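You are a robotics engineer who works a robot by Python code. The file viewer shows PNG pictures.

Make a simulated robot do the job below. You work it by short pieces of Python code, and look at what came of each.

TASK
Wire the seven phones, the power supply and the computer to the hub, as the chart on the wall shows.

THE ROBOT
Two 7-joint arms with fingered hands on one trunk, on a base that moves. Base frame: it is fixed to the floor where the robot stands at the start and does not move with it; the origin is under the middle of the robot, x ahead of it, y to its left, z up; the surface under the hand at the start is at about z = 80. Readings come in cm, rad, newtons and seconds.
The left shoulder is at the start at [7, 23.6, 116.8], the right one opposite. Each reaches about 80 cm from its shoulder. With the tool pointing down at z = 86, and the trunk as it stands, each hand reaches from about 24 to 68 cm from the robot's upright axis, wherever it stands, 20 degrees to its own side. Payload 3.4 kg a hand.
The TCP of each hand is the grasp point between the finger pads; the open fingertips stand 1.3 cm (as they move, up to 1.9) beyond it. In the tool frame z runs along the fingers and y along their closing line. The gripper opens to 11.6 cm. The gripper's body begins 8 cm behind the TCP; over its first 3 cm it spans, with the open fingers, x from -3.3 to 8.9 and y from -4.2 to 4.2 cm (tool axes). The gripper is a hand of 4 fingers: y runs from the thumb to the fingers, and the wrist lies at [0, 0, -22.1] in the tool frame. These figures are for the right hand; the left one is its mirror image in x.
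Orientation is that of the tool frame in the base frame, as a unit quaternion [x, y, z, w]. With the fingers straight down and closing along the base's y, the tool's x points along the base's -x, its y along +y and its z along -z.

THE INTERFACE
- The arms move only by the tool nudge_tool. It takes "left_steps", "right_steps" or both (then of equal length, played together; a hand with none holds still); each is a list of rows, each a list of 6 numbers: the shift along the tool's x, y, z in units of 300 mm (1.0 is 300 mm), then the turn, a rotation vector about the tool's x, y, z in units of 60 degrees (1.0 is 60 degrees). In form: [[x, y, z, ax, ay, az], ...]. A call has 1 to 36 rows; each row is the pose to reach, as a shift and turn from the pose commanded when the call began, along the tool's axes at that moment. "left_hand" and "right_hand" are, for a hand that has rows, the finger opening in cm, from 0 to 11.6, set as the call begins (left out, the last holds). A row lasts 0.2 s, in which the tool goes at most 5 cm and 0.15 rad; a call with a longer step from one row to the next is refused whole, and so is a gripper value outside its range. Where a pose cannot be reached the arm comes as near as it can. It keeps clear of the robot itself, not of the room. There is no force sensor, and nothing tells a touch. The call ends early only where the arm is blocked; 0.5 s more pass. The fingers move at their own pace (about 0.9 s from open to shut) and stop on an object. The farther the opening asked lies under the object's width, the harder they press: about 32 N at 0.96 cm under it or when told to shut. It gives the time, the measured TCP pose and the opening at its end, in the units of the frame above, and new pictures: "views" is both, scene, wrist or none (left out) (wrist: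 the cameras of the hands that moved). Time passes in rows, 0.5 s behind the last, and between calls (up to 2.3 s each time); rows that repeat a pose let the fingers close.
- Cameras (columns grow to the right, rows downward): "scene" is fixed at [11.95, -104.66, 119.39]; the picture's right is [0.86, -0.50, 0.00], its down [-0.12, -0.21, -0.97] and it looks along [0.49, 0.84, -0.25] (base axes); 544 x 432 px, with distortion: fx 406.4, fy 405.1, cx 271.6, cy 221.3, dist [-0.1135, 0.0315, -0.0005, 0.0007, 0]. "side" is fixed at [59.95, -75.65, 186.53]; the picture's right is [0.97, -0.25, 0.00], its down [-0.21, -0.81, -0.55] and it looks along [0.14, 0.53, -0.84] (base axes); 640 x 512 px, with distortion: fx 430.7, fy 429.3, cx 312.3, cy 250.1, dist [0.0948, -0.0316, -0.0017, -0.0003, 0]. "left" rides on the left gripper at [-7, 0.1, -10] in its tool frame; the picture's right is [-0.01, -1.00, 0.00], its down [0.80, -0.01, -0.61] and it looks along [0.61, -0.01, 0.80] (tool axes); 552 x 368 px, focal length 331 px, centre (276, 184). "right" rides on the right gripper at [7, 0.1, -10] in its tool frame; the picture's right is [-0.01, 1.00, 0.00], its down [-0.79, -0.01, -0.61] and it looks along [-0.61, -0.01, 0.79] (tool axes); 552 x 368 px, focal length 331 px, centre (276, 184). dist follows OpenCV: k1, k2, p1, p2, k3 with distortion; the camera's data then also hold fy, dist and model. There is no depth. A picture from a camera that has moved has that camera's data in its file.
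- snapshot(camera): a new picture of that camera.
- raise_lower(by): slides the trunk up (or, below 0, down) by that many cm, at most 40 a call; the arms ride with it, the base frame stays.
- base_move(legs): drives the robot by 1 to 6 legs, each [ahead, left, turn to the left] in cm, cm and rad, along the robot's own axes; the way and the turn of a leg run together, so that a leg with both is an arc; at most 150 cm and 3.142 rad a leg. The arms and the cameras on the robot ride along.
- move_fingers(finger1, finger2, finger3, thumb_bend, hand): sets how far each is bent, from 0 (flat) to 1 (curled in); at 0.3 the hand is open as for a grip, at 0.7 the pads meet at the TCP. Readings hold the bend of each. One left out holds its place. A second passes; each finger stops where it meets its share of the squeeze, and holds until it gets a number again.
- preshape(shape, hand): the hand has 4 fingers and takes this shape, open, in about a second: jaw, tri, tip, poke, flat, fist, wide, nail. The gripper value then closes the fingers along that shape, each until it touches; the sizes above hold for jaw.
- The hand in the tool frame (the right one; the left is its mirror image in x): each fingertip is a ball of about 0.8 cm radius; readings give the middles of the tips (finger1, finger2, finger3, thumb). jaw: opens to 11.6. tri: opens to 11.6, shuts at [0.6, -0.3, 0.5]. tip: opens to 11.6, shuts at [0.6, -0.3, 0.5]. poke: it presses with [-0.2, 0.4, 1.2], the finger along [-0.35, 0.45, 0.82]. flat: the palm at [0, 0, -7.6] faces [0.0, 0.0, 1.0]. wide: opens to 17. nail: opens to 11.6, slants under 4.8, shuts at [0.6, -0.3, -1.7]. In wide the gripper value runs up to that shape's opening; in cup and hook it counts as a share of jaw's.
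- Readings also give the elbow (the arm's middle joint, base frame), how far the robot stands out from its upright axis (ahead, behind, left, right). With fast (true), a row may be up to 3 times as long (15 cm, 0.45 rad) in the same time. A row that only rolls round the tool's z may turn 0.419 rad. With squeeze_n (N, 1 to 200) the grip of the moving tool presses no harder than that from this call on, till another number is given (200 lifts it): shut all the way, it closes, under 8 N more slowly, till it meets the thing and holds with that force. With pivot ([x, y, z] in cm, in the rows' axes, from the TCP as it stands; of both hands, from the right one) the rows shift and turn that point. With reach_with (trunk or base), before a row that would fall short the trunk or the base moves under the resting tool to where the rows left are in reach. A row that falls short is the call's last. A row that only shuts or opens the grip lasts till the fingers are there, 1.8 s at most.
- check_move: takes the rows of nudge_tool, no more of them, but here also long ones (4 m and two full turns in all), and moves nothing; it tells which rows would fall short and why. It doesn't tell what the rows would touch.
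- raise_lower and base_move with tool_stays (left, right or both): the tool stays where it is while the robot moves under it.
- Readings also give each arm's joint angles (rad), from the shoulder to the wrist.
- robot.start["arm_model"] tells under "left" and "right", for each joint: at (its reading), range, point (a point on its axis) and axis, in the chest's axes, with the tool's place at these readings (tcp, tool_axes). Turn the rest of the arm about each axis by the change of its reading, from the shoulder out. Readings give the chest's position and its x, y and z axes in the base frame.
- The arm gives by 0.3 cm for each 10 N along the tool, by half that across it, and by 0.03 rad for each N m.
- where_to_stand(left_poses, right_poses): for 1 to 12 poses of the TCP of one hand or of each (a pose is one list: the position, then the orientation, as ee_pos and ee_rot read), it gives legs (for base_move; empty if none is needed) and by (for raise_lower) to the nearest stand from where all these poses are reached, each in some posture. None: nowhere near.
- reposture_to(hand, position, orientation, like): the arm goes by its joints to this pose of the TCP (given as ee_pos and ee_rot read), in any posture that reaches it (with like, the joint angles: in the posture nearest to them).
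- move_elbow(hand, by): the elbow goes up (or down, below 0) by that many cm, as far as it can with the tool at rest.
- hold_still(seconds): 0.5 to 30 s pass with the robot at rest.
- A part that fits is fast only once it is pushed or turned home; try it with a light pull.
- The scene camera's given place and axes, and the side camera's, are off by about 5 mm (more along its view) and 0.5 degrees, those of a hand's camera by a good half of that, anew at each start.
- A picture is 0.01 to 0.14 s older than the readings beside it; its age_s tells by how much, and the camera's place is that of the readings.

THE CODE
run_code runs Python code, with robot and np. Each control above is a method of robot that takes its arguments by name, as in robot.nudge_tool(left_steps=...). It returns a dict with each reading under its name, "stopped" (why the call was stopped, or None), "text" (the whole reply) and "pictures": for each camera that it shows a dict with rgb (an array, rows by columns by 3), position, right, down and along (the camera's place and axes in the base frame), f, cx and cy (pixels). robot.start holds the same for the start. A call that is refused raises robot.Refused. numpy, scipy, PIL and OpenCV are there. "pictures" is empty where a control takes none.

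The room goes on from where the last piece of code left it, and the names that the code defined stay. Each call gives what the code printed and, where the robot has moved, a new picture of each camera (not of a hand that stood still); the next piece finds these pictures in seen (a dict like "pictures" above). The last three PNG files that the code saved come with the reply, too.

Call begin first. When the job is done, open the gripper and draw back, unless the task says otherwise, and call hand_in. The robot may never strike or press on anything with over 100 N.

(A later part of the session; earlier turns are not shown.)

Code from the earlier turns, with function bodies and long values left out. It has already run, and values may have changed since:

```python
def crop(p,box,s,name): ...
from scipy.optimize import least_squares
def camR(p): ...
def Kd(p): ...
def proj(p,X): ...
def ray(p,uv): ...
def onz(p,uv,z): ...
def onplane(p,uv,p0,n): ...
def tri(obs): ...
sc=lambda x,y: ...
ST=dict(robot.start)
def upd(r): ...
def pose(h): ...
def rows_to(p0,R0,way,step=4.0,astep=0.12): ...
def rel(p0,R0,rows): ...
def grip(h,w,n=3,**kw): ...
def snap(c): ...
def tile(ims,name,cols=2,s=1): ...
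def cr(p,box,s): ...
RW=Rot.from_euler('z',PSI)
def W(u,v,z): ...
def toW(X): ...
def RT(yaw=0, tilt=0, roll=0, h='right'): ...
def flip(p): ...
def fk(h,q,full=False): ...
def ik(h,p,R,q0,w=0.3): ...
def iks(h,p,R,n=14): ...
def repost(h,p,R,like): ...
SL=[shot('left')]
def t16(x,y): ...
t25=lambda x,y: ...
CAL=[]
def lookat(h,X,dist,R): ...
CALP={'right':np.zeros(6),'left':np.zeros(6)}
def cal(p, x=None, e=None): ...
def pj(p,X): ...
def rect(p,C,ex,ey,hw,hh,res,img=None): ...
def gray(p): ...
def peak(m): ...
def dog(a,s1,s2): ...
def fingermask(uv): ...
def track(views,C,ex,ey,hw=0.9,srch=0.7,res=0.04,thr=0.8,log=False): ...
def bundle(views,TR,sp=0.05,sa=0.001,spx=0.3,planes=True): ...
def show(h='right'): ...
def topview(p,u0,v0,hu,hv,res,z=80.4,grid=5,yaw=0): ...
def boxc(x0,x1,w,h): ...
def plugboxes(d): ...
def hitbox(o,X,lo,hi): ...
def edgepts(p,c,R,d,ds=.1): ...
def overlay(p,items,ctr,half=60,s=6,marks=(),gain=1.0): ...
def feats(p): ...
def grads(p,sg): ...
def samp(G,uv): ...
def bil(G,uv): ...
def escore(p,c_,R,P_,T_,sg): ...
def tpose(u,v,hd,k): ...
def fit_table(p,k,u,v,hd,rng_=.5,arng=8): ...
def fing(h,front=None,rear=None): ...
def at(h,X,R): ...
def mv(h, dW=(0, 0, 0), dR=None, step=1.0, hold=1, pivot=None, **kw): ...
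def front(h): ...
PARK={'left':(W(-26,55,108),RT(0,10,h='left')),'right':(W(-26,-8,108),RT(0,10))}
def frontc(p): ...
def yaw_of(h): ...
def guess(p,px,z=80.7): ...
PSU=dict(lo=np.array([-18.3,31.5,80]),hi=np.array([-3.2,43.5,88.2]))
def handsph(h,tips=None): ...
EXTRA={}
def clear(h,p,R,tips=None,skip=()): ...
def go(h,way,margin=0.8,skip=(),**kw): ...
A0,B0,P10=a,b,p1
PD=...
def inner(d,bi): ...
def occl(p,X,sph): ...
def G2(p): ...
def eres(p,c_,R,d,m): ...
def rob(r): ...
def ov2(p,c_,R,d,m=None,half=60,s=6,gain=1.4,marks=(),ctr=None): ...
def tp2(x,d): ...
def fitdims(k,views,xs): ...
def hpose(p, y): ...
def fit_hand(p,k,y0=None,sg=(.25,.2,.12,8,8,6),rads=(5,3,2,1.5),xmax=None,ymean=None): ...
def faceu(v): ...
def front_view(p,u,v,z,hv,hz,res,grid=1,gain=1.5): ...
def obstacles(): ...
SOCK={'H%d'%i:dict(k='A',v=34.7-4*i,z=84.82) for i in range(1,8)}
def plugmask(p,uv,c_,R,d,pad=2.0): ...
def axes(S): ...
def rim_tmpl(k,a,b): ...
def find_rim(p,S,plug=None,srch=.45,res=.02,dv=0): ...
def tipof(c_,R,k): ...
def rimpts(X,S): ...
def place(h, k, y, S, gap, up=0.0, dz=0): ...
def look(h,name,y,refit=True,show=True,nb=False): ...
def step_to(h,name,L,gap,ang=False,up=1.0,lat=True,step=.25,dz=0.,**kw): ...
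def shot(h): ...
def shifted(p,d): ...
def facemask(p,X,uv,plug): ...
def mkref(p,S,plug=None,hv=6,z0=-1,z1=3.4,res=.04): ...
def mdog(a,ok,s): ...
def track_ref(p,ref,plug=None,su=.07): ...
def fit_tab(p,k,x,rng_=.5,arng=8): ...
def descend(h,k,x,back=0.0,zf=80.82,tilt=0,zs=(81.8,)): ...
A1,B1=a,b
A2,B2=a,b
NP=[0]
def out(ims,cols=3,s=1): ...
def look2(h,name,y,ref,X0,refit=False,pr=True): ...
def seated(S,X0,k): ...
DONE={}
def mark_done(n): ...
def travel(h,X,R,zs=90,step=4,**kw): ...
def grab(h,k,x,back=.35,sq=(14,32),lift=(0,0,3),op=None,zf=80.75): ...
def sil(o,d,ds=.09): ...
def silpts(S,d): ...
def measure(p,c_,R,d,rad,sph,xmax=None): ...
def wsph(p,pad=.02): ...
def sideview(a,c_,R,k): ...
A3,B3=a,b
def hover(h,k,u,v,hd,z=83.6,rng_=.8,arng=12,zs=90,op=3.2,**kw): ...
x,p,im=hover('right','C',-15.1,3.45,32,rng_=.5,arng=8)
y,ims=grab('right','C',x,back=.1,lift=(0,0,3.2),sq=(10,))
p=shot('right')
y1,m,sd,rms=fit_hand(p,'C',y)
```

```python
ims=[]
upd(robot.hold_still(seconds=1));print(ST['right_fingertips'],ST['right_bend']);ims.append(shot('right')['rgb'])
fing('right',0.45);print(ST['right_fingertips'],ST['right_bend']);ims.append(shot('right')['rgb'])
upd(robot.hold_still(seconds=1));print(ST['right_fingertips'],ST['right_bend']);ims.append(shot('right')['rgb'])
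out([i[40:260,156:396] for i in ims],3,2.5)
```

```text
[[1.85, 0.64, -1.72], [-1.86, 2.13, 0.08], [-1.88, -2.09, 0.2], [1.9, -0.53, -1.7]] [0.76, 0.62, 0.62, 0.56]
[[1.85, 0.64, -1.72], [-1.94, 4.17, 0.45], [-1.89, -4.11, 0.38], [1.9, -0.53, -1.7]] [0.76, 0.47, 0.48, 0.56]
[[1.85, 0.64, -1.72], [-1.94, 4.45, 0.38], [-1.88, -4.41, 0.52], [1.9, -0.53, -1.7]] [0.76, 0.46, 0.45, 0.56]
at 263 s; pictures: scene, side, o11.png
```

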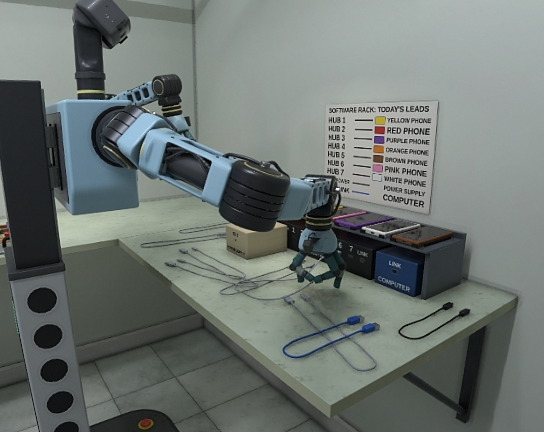

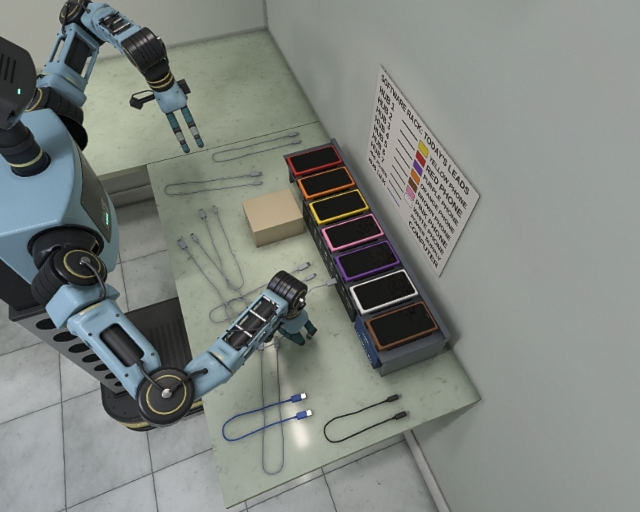

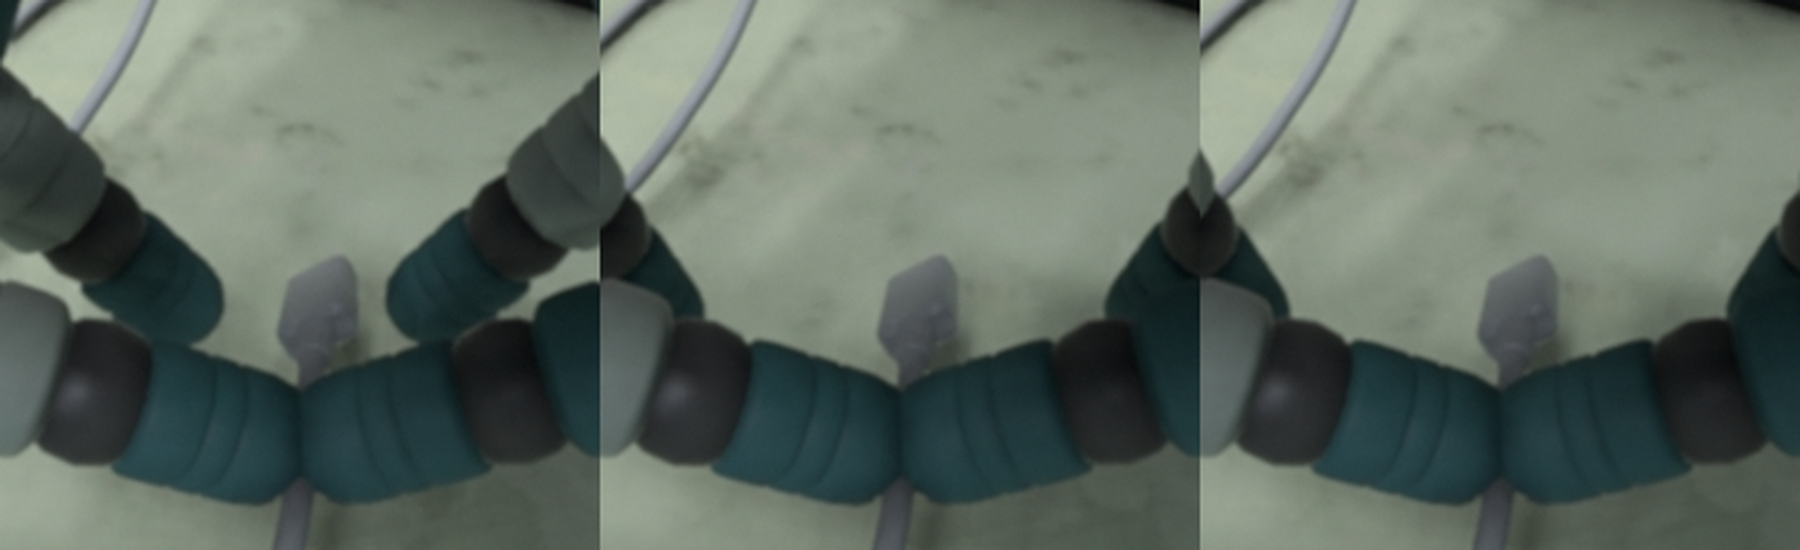

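```python
upd(robot.preshape(shape='nail',hand='left'));grip('left',0,6,squeeze_n=10)
for b,sq in ((.55,3),(.45,6)):
    fing('left',b);upd(robot.hold_still(seconds=2));print('start',ST['left_fingertips'])
    grip('left',0,1,squeeze_n=sq);print(ST['t'],ST['left_fingertips'])
    for i in range(4): upd(robot.hold_still(seconds=.5));print(ST['t'],ST['left_fingertips'])
```

```text
start [[-1.91, 0.73, -1.66], [1.91, 1.84, -0.31], [1.93, -1.87, -0.33], [-1.94, -0.5, -1.81]]
273.6 [[-1.9, 0.69, -1.63], [1.92, 2.82, -1.48], [1.88, -2.76, -1.34], [-1.88, -0.62, -1.6]]
274.5 [[-1.9, 0.69, -1.63], [1.99, 1.78, -1.7], [1.93, -1.87, -1.79], [-1.88, -0.62, -1.6]]
275.0 [[-1.9, 0.69, -1.63], [1.87, 1.05, -1.67], [1.83, -1.22, -1.74], [-1.88, -0.62, -1.6]]
275.5 [[-1.9, 0.69, -1.63], [1.91, 0.69, -1.76], [1.92, -0.71, -1.77], [-1.9, -0.47, -1.74]]
276.0 [[-1.87, 0.61, -1.56], [1.91, 0.69, -1.76], [1.93, -0.74, -1.79], [-1.9, -0.47, -1.74]]
start [[-1.87, 0.61, -1.56], [1.79, 1.73, -1.05], [1.92, -1.84, -1.18], [-1.9, -0.47, -1.74]]
280.1 [[-1.78, 0.6, -1.74], [1.92, 0.6, -1.91], [1.91, -0.54, -1.84], [-1.9, -0.47, -1.74]]
280.6 [[-1.78, 0.6, -1.74], [1.92, 0.6, -1.91], [1.91, -0.54, -1.84], [-1.9, -0.47, -1.74]]
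281.1 [[-1.78, 0.6, -1.74], [1.92, 0.6, -1.91], [1.91, -0.54, -1.84], [-1.9, -0.47, -1.74]]
281.6 [[-1.78, 0.6, -1.74], [1.92, 0.6, -1.91], [1.91, -0.54, -1.84], [-1.9, -0.47, -1.74]]
282.1 [[-1.78, 0.6, -1.74], [1.92, 0.6, -1.91], [1.91, -0.54, -1.84], [-1.9, -0.47, -1.74]]
at 282 s; pictures: scene, left, side
```

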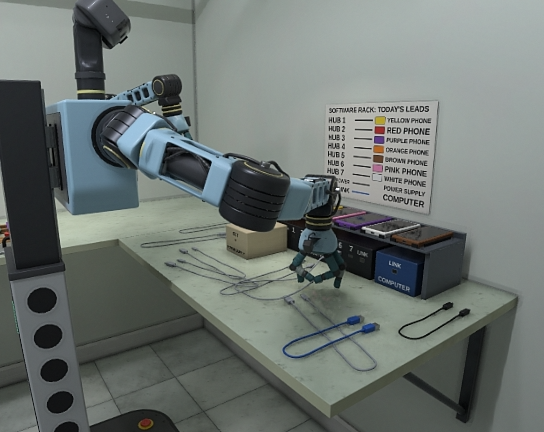

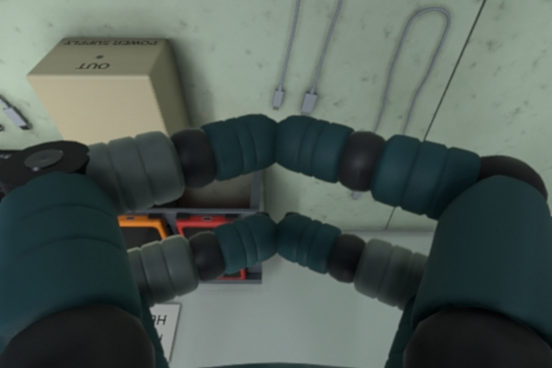

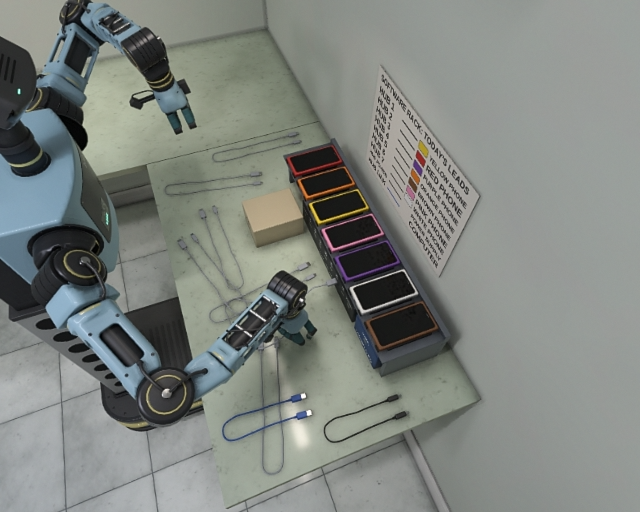

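```python
upd(robot.preshape(shape='wide',hand='left'))
PSU['hi'][2]=88.6
go('right',[at('right',W(-17,6,92),RT(35,0)),at('right',W(-22,27.5,93.5),RT(45,-7))],step=2.5,hold=2,quiet=True)
p=shot('right');print(ST['right_fingertips'],ST['right_joint angles'],clear('right',*pose('right')))
out([topview(p,-16,34,5,6,.02,z=88.5,grid=1),p['rgb']])
```

```text
[[1.85, 0.64, -1.72], [-1.94, 4.45, 0.38], [-1.93, -4.39, 0.36], [1.9, -0.53, -1.7]] [1.299, 0.585, -1.386, 2.011, 1.445, -1.799, -0.949] (np.float64(6.74), 'psu')
at 286 s; pictures: scene, right, left, side, o12.png
```

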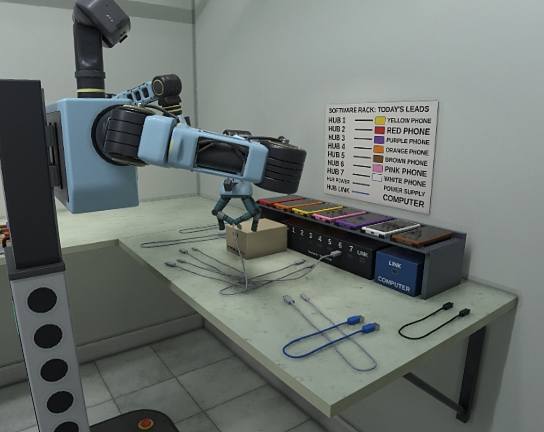

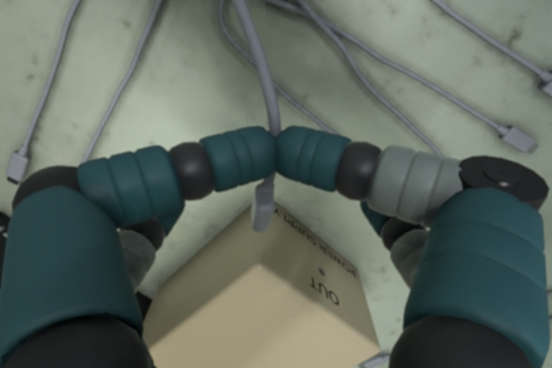

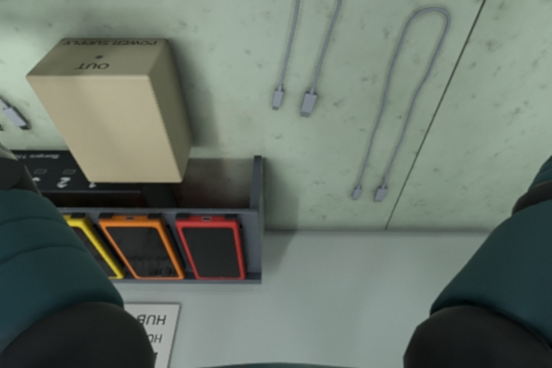

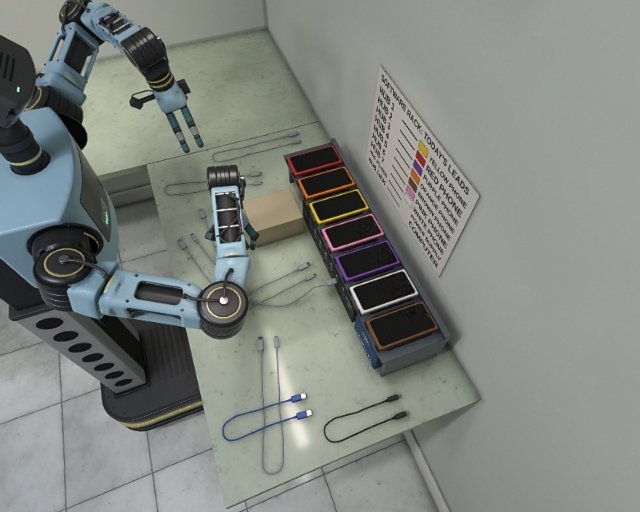

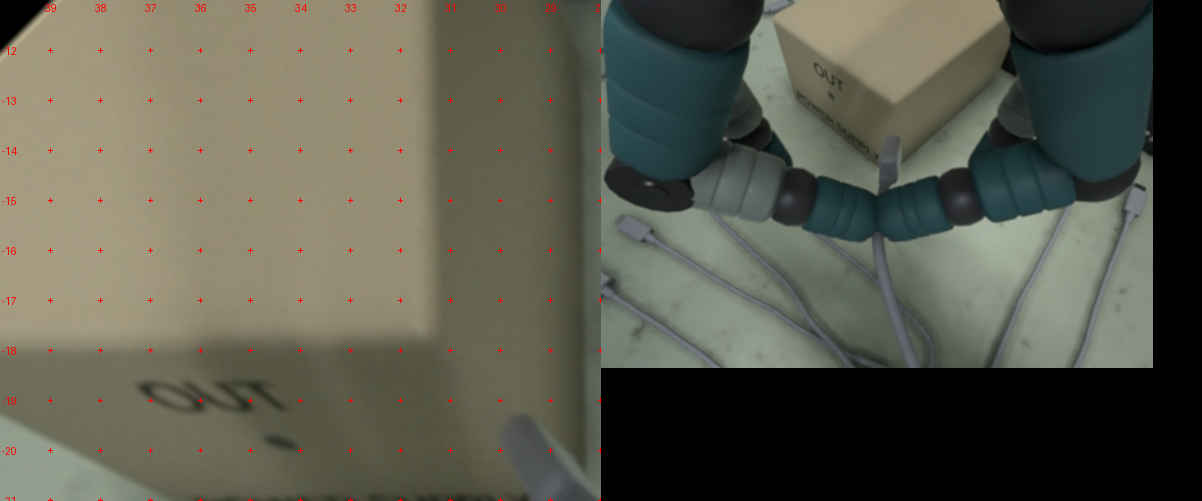

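```python
go('right',[at('right',W(-26,15,91),RT(-10,0)),at('right',W(-34,0,87),RT(-70,0)),at('right',W(-35.5,-5,85),RT(-85,0))],step=2,hold=2,quiet=True)
p=shot('right');print(ST['right_joint angles'])
d=snap('side');out([topview(d,-22,12,22,42,.07)])
```

```text
[0.913, 1.925, -1.464, 2.389, 1.335, -1.061, 0.449]
at 291 s; pictures: scene, right, side, o13.png
```

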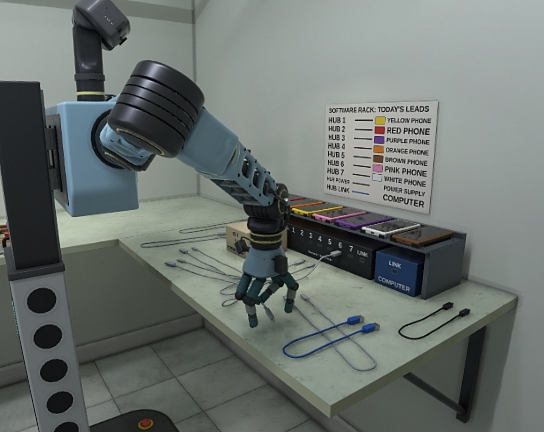

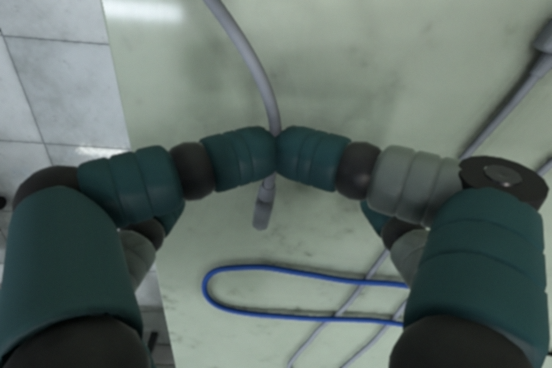

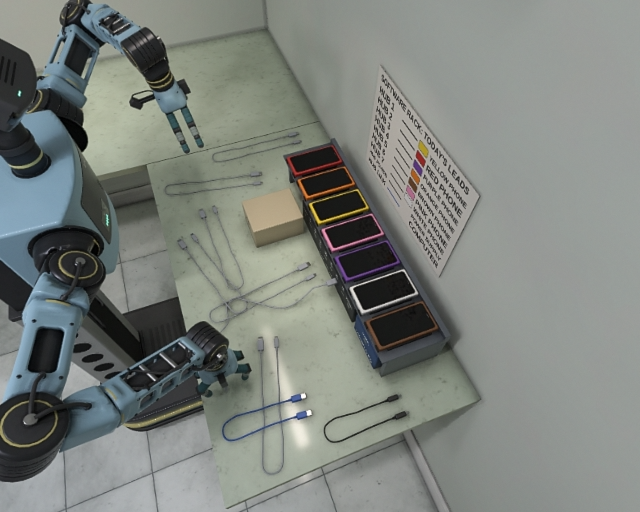

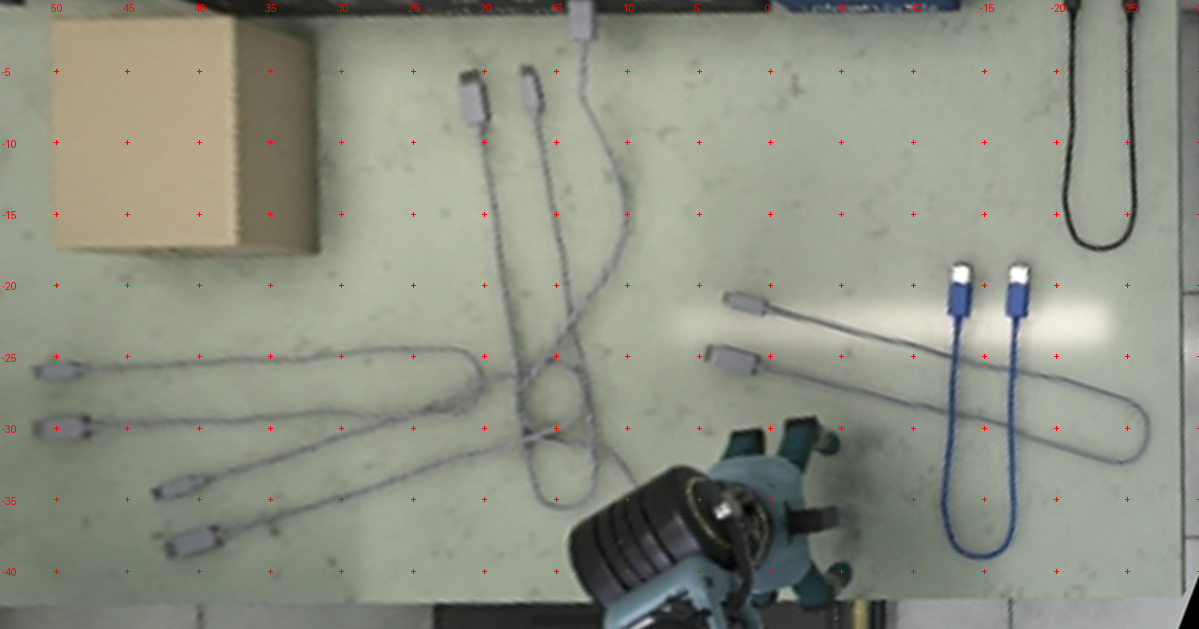

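```python
mv('right',(0.5,0,-1.4),step=.7)
grip('right',3.2,5,squeeze_n=32)
mv('right',(0,1,1),step=1)
p=shot('right');out([topview(p,-35,-2,6,8,.02,z=80.5,grid=1)])
```

```text
at 295 s; pictures: scene, right, side, o14.png
```

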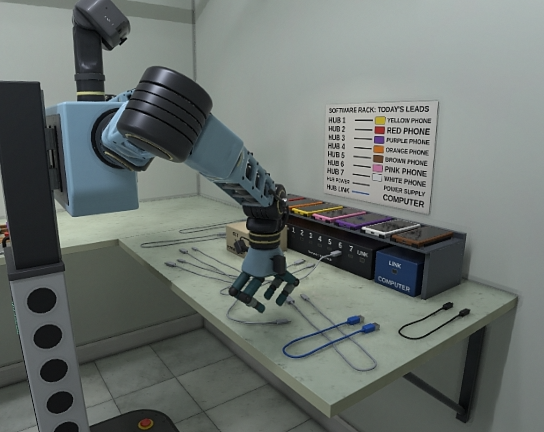

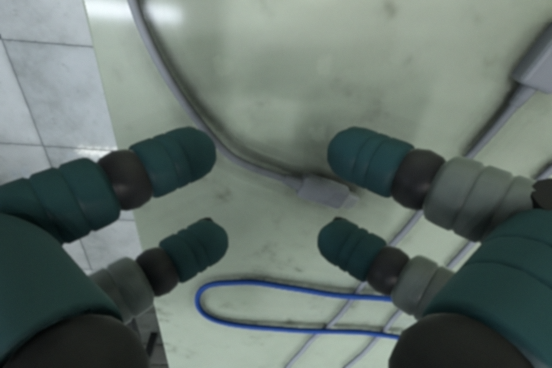

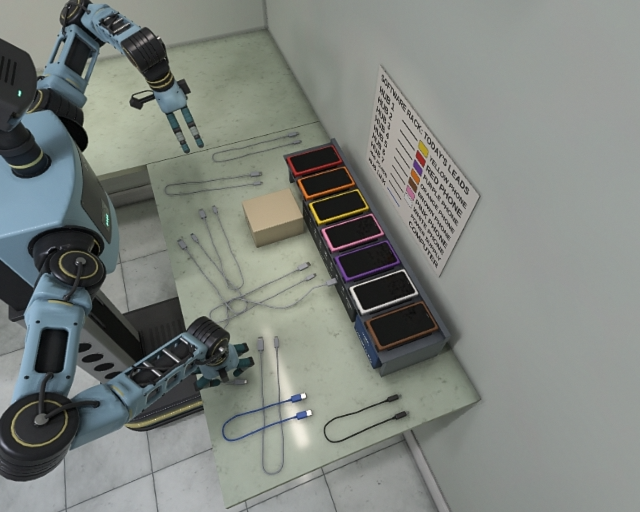

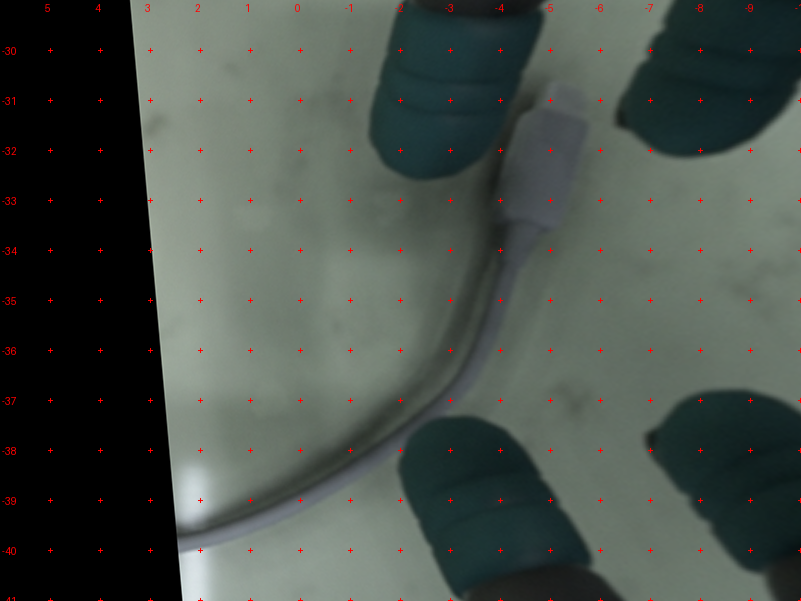

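```python
CEND={'H6':(-32.4,-4.9,-15)}
def facemask(p,X,uv,plug):
    ok=~occl(p,X.reshape(-1,3),wsph(p,.3)).reshape(X.shape[:2])&(uv[...,1]>2)&(uv[...,1]<365)&(uv[...,0]>2)&(uv[...,0]<549)
    if plug is not None: ok&=~plugmask(p,uv,*plug,pad=5)
    for n in DONE:
        S=SOCK[n];c_,R=seated(S,W(S['u'],S['v'],S['z']),S['k'])
        if ((c_+R.apply([-8,0,0])-p['position'])@p['along'])>2 and np.linalg.norm(c_-p['tp'])<14: ok&=~plugmask(p,uv,c_,R,PD[S['k']],pad=8)
    return ok
def refit(h,k,y,**kw):
    p=shot(h);y2,m,sd,rms=fit_hand(p,k,y,**kw);print(' fit',y2.round(2),'rms',round(rms,2),len(m[0]));return y2,ov2(p,*hpose(p,y2),PD[k],m,55,4)
J={}
def align(h,name,y,gap=.35,up=0.,tol=.035,refkw={},dz=0.):
    S=SOCK[name];k=S['k'];ims=[]
    go(h,place(h,k,y,S,1.5,up),step=1.5,hold=2,margin=.2,quiet=True,skip=tuple(['phones']+[e for e in EXTRA if e.startswith('plug')]))
    L=look(h,name,y,refit=False);ref=mkref(L['p'],S,(*hpose(L['p'],y),PD[k]),**refkw);X0=L['X'];ims.append(L['im'][80:520,80:520])
    # reading noise in depth: average the two pose readings
    du=(L['p']['tp0']-L['p']['tp'])@axes(S)[0];dus=[du]
    J.update(h=h,name=name,y=y,ref=ref,X0=X0,dz=dz)
    step_to(h,name,L,.85,ang=True,up=up,dz=dz)
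    for i in range(6):
        L=look2(h,name,y,ref,X0)
        if i and np.abs(L['off'][1:]-[0,dz]).max()<tol and abs(L['off'][0]+gap)<.12: break
        step_to(h,name,L,gap,ang=np.abs(L['ang']+[0,up,0]).max()>.8,up=up,dz=dz)
    J['L']=L;ims.append(L['im']);return ims
def push(steps,goal,maxlag=.75):
    h,name,y,ref,X0=[J[k] for k in('h','name','y','ref','X0')];L=J['L'];cmd=J.get('cmd',L['off'][0]) if J.get('pushing') else L['off'][0];ims=[];J['pushing']=True
    for s in steps:
        mv(h,RW.inv().apply(axes(SOCK[name])[0]*s),step=.18,hold=0);cmd+=s;L=look2(h,name,y,ref,X0);ims.append(L['im']);J['L']=L;J['cmd']=cmd
        if L['off'][0]>=goal or cmd-L['off'][0]>maxlag: break
    print(' lag',round(cmd-L['off'][0],2),ST[h+'_fingertips']);return ims
def finish(op=2.2,pull=.45,away=(-1.5,0,3)):
    h,name,y,ref,X0=[J[k] for k in('h','name','y','ref','X0')];S=SOCK[name];k=S['k'];en=RW.inv().apply(axes(S)[0]);J['pushing']=False
    mv(h,-en*max(0,J['cmd']-J['L']['off'][0]),step=.3,hold=0)
    grip(h,0,2,squeeze_n=3);mv(h,-en*pull,step=.25,hold=0)
    grip(h,op,3,squeeze_n=32);mv(h,(0,0,1.2),step=.6,hold=0);mv(h,away,step=1.5,hold=0)
    p=shot(h);mark_done(name);p,d,sc_=track_ref(p,ref,None)
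    return [ov2(p,*seated(S,X0,k),PD[k],None,55,4,gain=1.7)]
x,p,im=hover('right','A',-7,20.7,8,rng_=.8)
y,ims=grab('right','A',x,back=.35,lift=(-2,0,3),zf=80.68)
out([im]+ims)
```

```text
hover [-6.89 20.46  9.82] 0.39 168
 plug [-6.87 20.46  9.94] 0.48 168 move [ 0.22 -0.25 -1.82] 1.8
 plug [-6.93 20.41  9.67] 0.49 126 move [ 0.08  0.05 -0.89] 0.4
 closed [ 0.48 -0.05 -0.41  0.33  0.43 -0.08] 0.41 80.88
 held [ 0.37 -0.01 -0.45  1.97 -3.03  0.95] 0.35 [[1.89, 0.53, -1.71], [-1.88, 0.79, -1.96], [-1.9, -0.09, -2.83], [1.87, -0.5, -1.7]]
at 309 s; pictures: scene, right, side, o15.png
```

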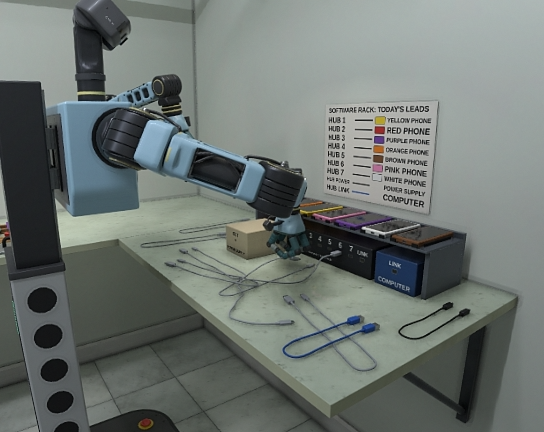

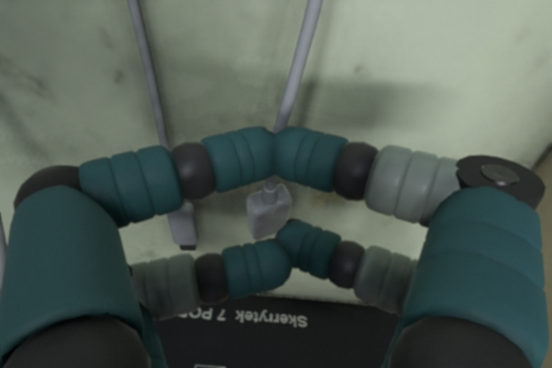

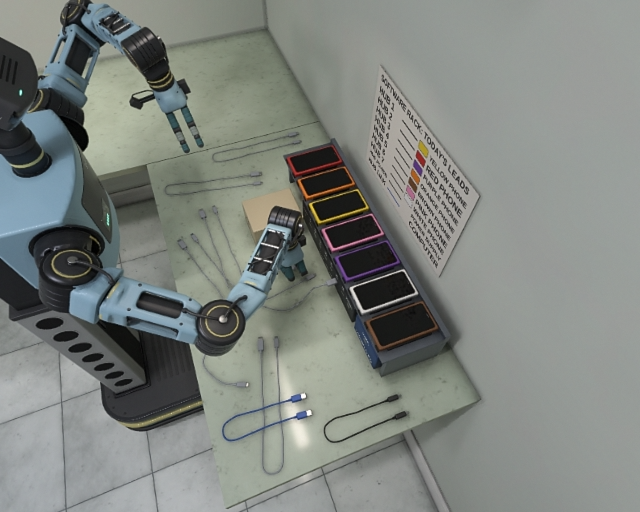

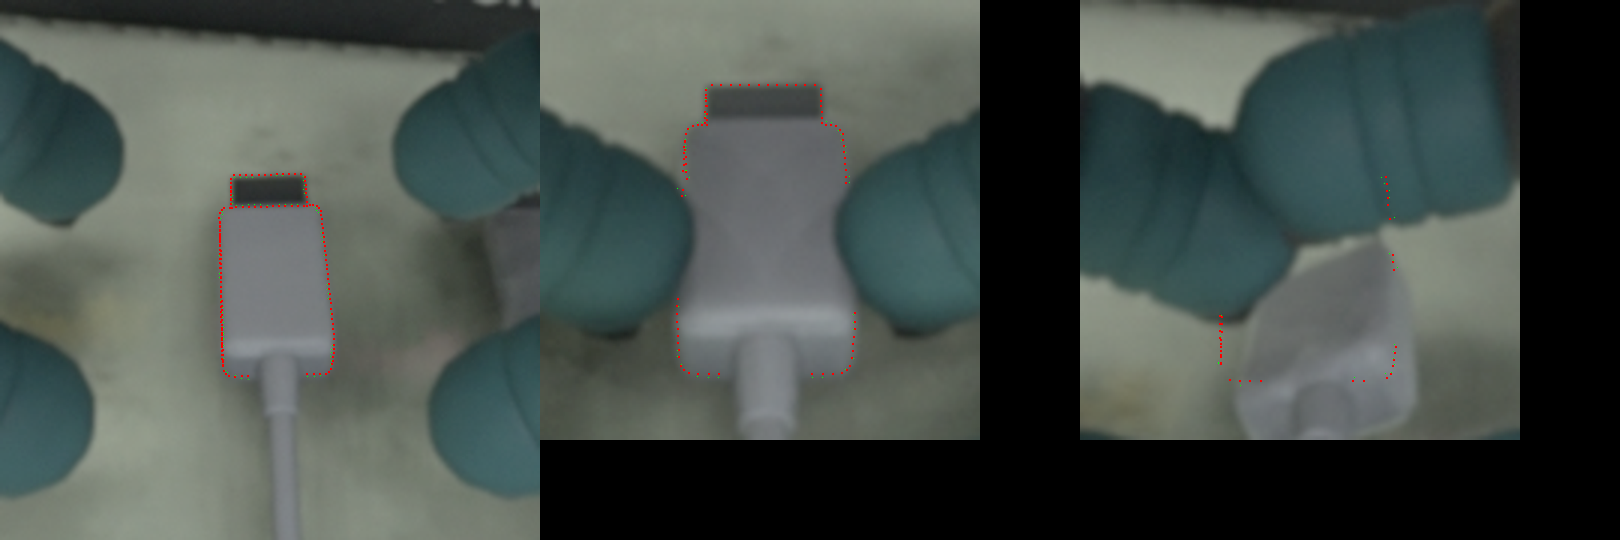

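```python
mv('right',(-1,0,-1.2),step=.7)
grip('right',3.2,5,squeeze_n=32)
mv('right',(-1,0,1),step=1)
p=shot('right');out([topview(p,-11,20,6,8,.02,z=80.6,grid=1)])
```

```text
at 313 s; pictures: scene, right, side, o16.png
```

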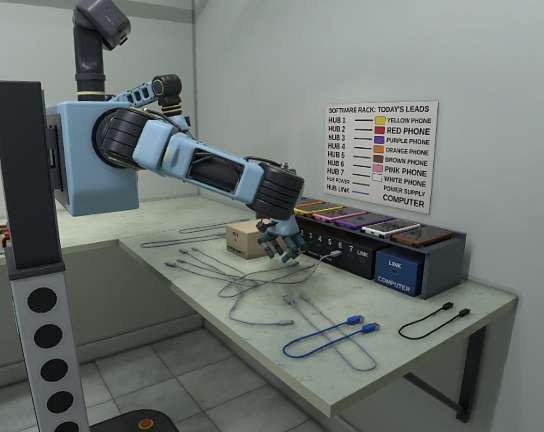

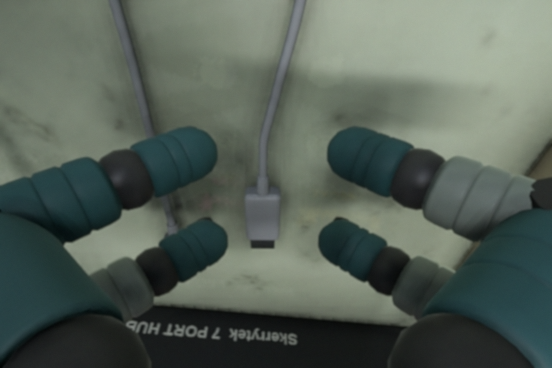

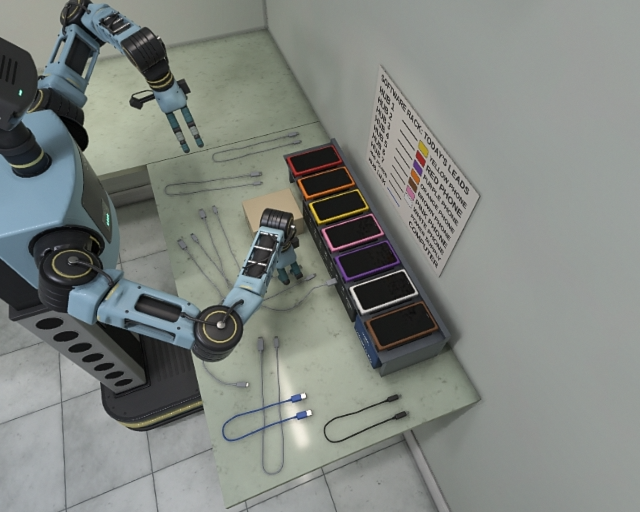

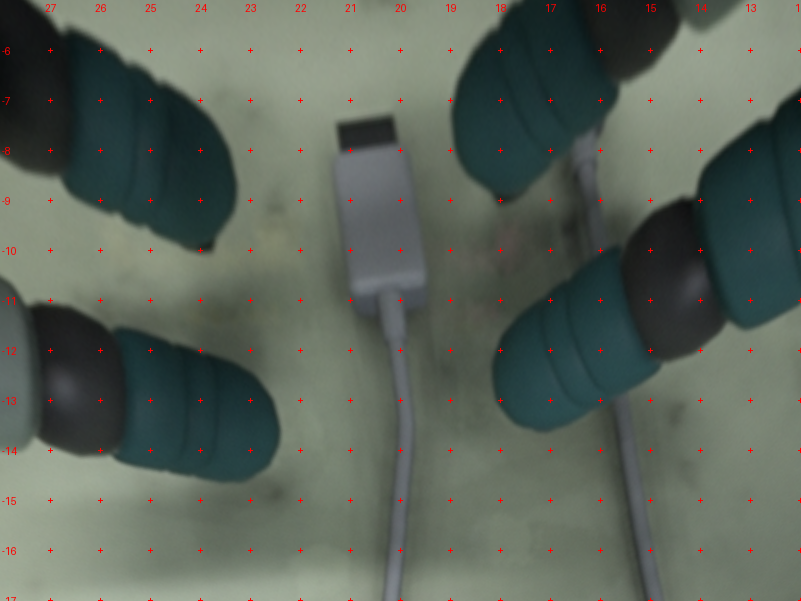

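```python
PG=p
def px_rim(p,n,srch=.7):
    S=SOCK[n];X=W(S['u'],S['v'],S['z']);uv=pj(p,X)
    if ((X-p['position'])@p['along'])<5 or fingermask(uv[None]).any(): return None
    q={k:v for k,v in p.items() if k!='tips'};Xm,s=find_rim(q,S,srch=srch,res=.03)
    return (X,pj(p,Xm),s[0]) if s[0]>.6 else None
obs=[]
for i,p in enumerate(SL+[A0,A1,A3]):
    q=cal(p,np.zeros(6))
    for n in SOCK:
        if n=='HP':continue
        o=px_rim(q,n)
        if o: obs.append((i,n,o))
print([(i,n,round(o[2],2)) for i,n,o in obs])
LV=SL+[A0,A1,A3]
def f(x):
    e=x[6:].reshape(-1,3);r=[(pj(cal(LV[i],x[:6],np.r_[e[i],0,0,0]),o[0])-o[1])/.4 for i,n,o in obs]
    return np.r_[rob(np.concatenate(r)),e.ravel()/.07,x[:6]/([.3]*3+[.006]*3)]
s=least_squares(f,np.zeros(6+3*len(LV)),x_scale='jac');print(s.x[:6],np.sqrt(np.diag(np.linalg.inv(s.jac.T@s.jac)))[:6],s.fun[:2*len(obs)].round(1))
CALP['left']=s.x[:6].copy();eL=s.x[6:].reshape(-1,3)
LL=[cal(p,CALP['left'],np.r_[eL[i],0,0,0]) for i,p in enumerate(SL)]
for k,o in dict(OUT=[(4,429,1604),(5,1316,1468)],ftl=[(4,274,1549),(5,1133,1380)],ftr=[(4,584,1549),(5,1501,1381)],btl=[(4,328,1349),(5,1211,1247),(2,231,1041)],btr=[(4,534,1350),(5,1431,1249),(2,557,1043)]).items():
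    X,r=tri([(LL[i],t16(a,b)) for i,a,b in o]);print(k,toW(X),np.round(r,1).tolist())
```

```text
[(0, 'H2', np.float64(0.61)), (1, 'orange', np.float64(0.94)), (1, 'red', np.float64(0.89)), (2, 'H2', np.float64(0.87)), (2, 'H3', np.float64(0.86)), (2, 'yellow', np.float64(0.95)), (2, 'orange', np.float64(0.92)), (2, 'red', np.float64(0.91)), (3, 'H4', np.float64(0.65)), (3, 'H5', np.float64(0.73)), (3, 'yellow', np.float64(0.94)), (3, 'orange', np.float64(0.94)), (4, 'H2', np.float64(0.71)), (4, 'H3', np.float64(0.67)), (4, 'yellow', np.float64(0.93)), (4, 'orange', np.float64(0.89)), (4, 'red', np.float64(0.85)), (5, 'H2', np.float64(0.8)), (6, 'H7', np.float64(0.92)), (6, 'HL', np.float64(0.89)), (6, 'white', np.float64(0.86)), (8, 'HL', np.float64(0.78)), (8, 'brown', np.float64(0.63))]
[ 0.076 -0.205  0.268  0.007 -0.001 -0.007] [0.058 0.059 0.043 0.002 0.002 0.001] [-2.   2.3 -0.6  0.5  1.1 -0.3  0.4 -0.3  0.4 -0.3 -0.9  0.5  0.3  0.2  1.5 -0.  -0.   0.   0.1 -0.4 -1.2  0.6  0.1 -0.2  0.1 -0.5  0.1 -0.9 -0.8 -0.1  0.2
 -0.1  0.7  0.5  1.  -0.  -0.6 -0.4 -0.1  0.2  0.3  1.3 -0.4  0.2 -0.4 -1.3]
OUT [-17.782  37.336  84.761] [[-0.4, -0.0], [0.4, 0.0]]
ftl [-17.633  43.191  88.074] [[-0.9, 0.2], [1.0, -0.0]]
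ftr [-17.611  31.453  88.209] [[-0.2, -0.0], [0.3, 0.0]]
btl [-3.073 43.423 88.411] [[0.6, -0.2], [-0.1, 0.3], [-0.9, -0.1]]
btr [-2.988 31.565 88.428] [[0.1, -0.7], [0.6, 0.2], [-1.0, 0.7]]
at 313 s; pictures: none, as the robot has not moved
```

```python
PSU.update(lo=np.array([-17.85,31.35,80]),hi=np.array([-2.85,43.4,88.5]))
x,m,s=fit_tab(PG,'A',(-9.5,20.45,8),.3,4)
go('right',at('right',W(x[0]-.3,x[1],82.8),RT(x[2],0)),step=2,hold=1,quiet=True)
y,ims=grab('right','A',x,back=.35,lift=(-1,0,3),zf=80.5,sq=())
CORN=np.array([-17.8,31.38,88.5]);CH=45
def cornerpt(xc,dz,lat=0): 
    a=np.radians(CH);return W(CORN[0]+xc*np.cos(a)-lat*np.sin(a),CORN[1]+xc*np.sin(a)+lat*np.cos(a),CORN[2]+dz)
go('right',[at('right',W(-17,22,90),RT(25,0)),at('right',cornerpt(-3,2.5),RT(CH,0))],step=2.5,hold=2,quiet=True)
y,im=refit('right','A',y);ims.append(im);print(ST['right_fingertips'])
p=shot('right')
out(ims+[topview(p,-17,32,3,4,.015,z=88.5,grid=1)],4)
```

```text
plug [-9.68 20.44  8.36] 0.58 132 move [-0.1 -0.1 -1.1] 0.3
 plug [-9.61 20.44  7.81] 0.48 25 move [-0.21  0.22 -1.25] 0.2
 closed [ 0.47 -0.04 -0.47  1.89  3.66 -2.16] 0.56 80.74
 held [ 0.61 -0.05 -0.42 -1.01  8.3  -1.96] 0.46 [[1.89, 0.83, -1.74], [-1.88, 1.46, -1.8], [-1.84, -1.38, -1.75], [1.95, -0.54, -1.71]]
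 fit [ 0.59 -0.05 -0.42 -2.01  9.36 -2.08] rms 0.45 68
[[1.89, 0.83, -1.74], [-1.88, 1.46, -1.8], [-1.84, -1.38, -1.75], [1.95, -0.54, -1.71]]
at 322 s; pictures: scene, right, side
```

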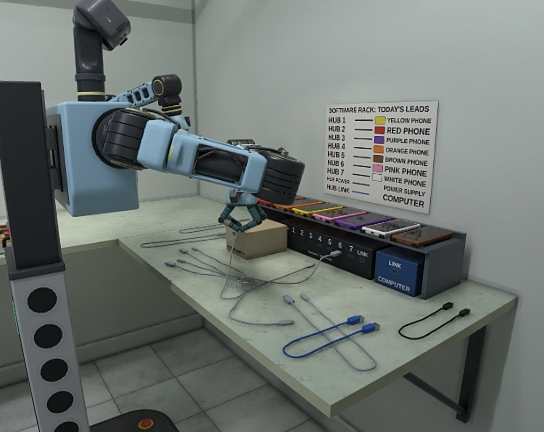

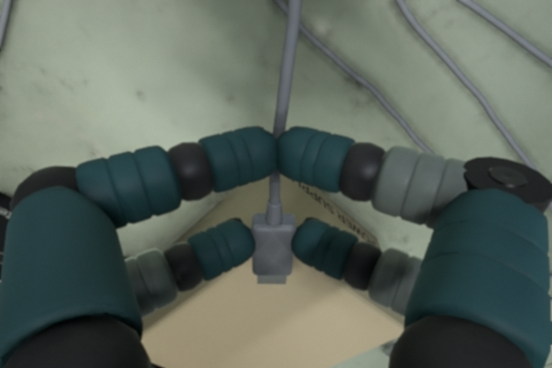

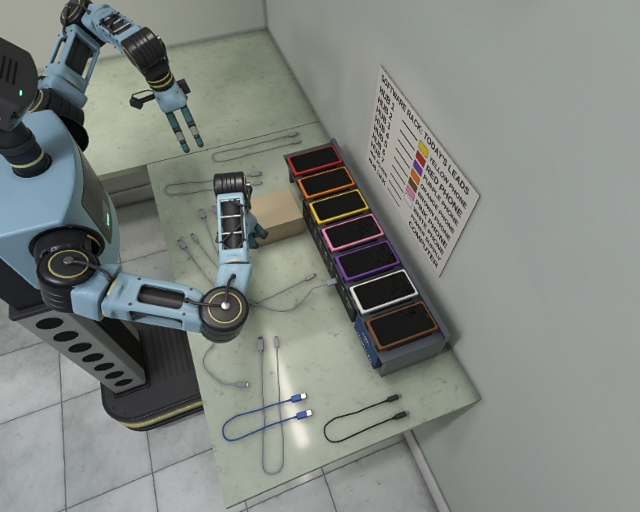

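```python
def out(ims,cols=3,s=1):
    NP[0]+=1;cols=min(cols,len(ims));w=max(np.array(i).shape[1] for i in ims)*cols;tile(ims,'o%d.png'%NP[0],cols,min(s,1900/w))
im0=topview(p,-17,32,3,3.3,.015,z=88.5,grid=1)[:440,:440]
go('right',at('right',cornerpt(.35,1.4,.05),RT(CH,5)),step=1.5,hold=2,quiet=True,skip=('psu',))
p=shot('right');d=toW(cornerpt(.35,1.0,.05))-(frontc(p)+front('right'))/2;print(d);mv('right',d,step=.3)
ims=[im0]
for i in range(4):
    mv('right',(0,0,-.25),step=.13,hold=0)
    p=shot('right');y,m,sd,rms=fit_hand(p,'A',y,rads=(6,3,2,1.5),sg=(.1,.2,.3,8,8,6));print(frontc(p)-CORN,y.round(2),round(rms,2),ST['right_fingertips'][1:3])
    ims.append(ov2(p,*hpose(p,y),PD['A'],m,55,4,marks=[W(*CORN)]))
out(ims,3)
```

```text
[ 0.03   0.054 -0.28 ]
[0.181 0.382 0.845] [ 0.53 -0.04 -0.35 -0.34 10.13 -1.64] 0.43 [[-1.88, 1.46, -1.8], [-1.84, -1.38, -1.75]]
[0.178 0.47  0.619] [ 0.54 -0.04 -0.3  -3.18 10.8  -2.02] 0.61 [[-1.88, 1.46, -1.8], [-1.84, -1.38, -1.75]]
[0.157 0.475 0.437] [ 0.5  -0.04 -0.15 -3.89 10.9  -1.58] 0.55 [[-1.88, 1.46, -1.8], [-1.95, -1.44, -1.9]]
[0.242 0.45  0.402] [ 0.46 -0.04 -0.01 -2.63 10.51 -1.22] 0.47 [[-1.86, 1.41, -1.89], [-1.95, -1.44, -1.9]]
at 327 s; pictures: scene, right, side, o18.png
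```

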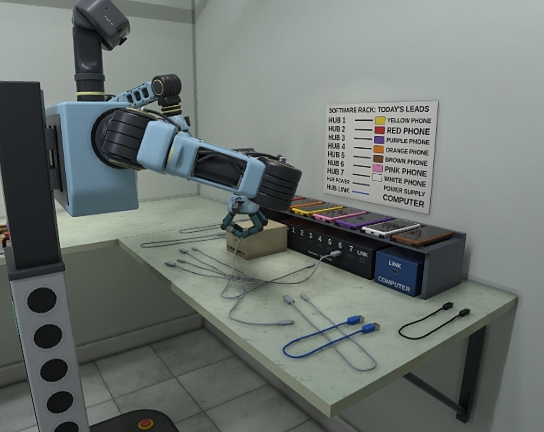

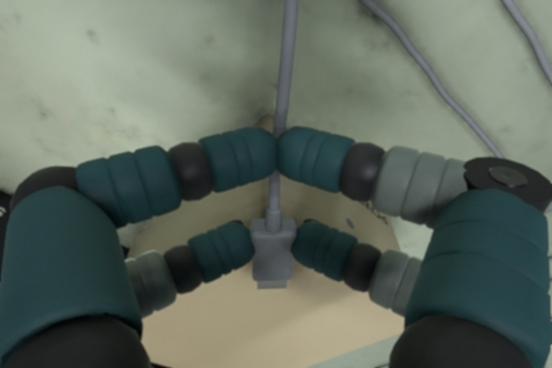

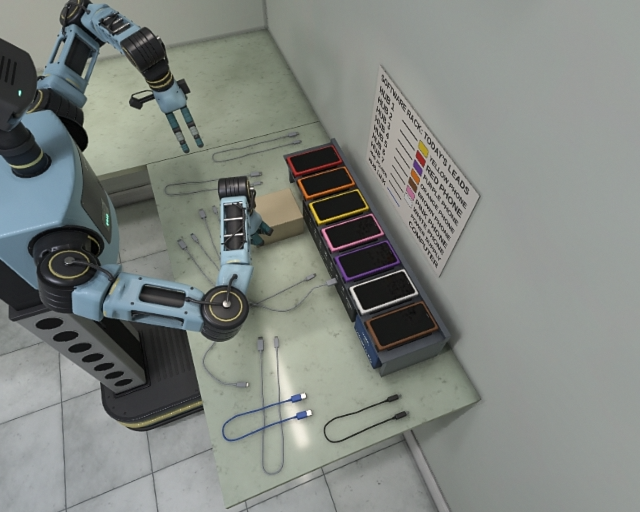

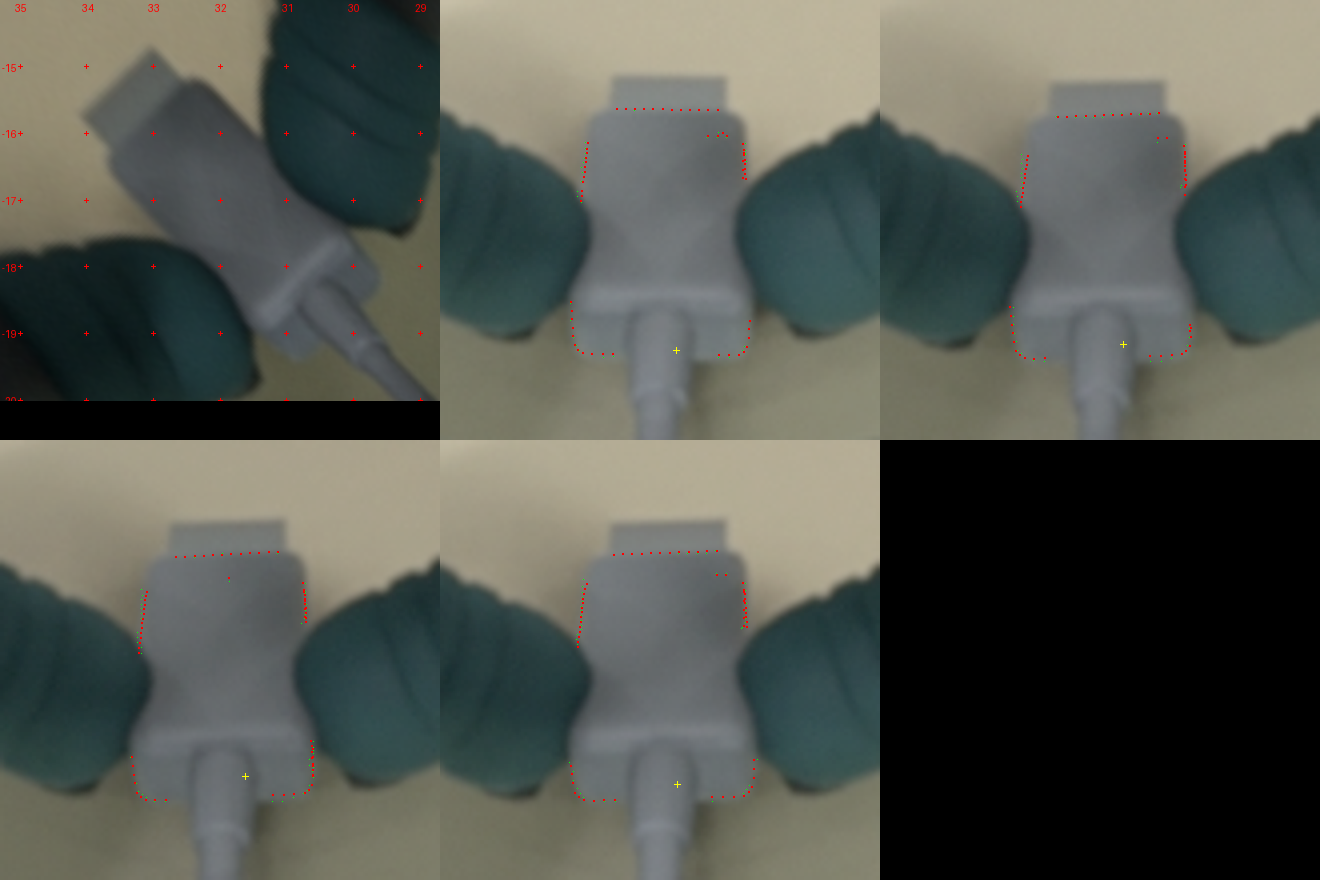

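```python
mv('right',(0,0,.15),step=.15,hold=0)
def fitdims2(k,tabs,hands,d0,free=(0,1,2,3,4,6)):
    d=d0.copy();xs=[np.array(x,float) for _,x in tabs];ys=[np.array(y,float) for _,y,_ in hands];free=list(free)
    for rad in(3.5,2.5,2,1.5):
        mt=[measure(p,*tp2(x,d),d,rad,wsph(p) if 'tips' in p else None) for (p,_),x in zip(tabs,xs)]
        mh=[measure(p,*hpose(p,y),d,rad,wsph(p)) for (p,_,_),y in zip(hands,ys)]
        def un(z):
            dd=d.copy();dd[free]=z[:len(free)];z=z[len(free):];return dd,z[:3*len(xs)].reshape(-1,3),z[3*len(xs):].reshape(-1,6)
        def f(z):
            dd,X,Y=un(z)
            return np.concatenate([rob(eres(p,*tp2(x,dd),dd,m)/.5) for (p,_),x,m in zip(tabs,X,mt)]+[rob(eres(p,*hpose(p,y),dd,m)/.5) for (p,_,_),y,m in zip(hands,Y,mh)]+[(y-y0)/sg for (_,y0,sg),y in zip(hands,Y)]+[(dd-d0)/.05])
        s=least_squares(f,np.r_[d[free],np.ravel(xs),np.ravel(ys)]);d,xs,ys=un(s.x)
    print(k,d,'\n',ys);return d,[ov2(p,*tp2(x,d),d,m,55,4) for (p,_),x,m in zip(tabs,xs,mt)]+[ov2(p,*hpose(p,y),d,m,55,4) for (p,_,_),y,m in zip(hands,ys,mh)]
sgA=np.array([.1,.1,.03,3,.2,3])
d0=np.array([1.39,.79,.4,.88,.6,.225,.12,.15])
dA,ims=fitdims2('A',[(cal(CAL[3]),(-5.59,2.82,-29.5)),(cal(CAL[4]),(-5.64,2.83,-30)),(PG,x),(P10,(-9.4,4.4,10.85))],[(B1,[.48,-.058,-.29,-.6,5.3,-1.1],sgA),(B2,[.48,-.058,-.29,-.6,5.3,-1.1],sgA),(B0,[.1,-.03,-.48,-2,1,-1.7],sgA*[1,1,1,1,4,1])],d0)
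out(ims,4)
```

```text
A [1.375 0.785 0.474 0.802 0.595 0.225 0.235 0.15 ] 
 [[ 0.503 -0.054 -0.272 -1.384  5.255 -1.099]
 [ 0.501 -0.05  -0.269 -1.227  5.216 -0.805]
 [ 0.127 -0.027 -0.48  -2.061  0.268 -1.655]]
at 327 s; pictures: scene, side, o19.png
```

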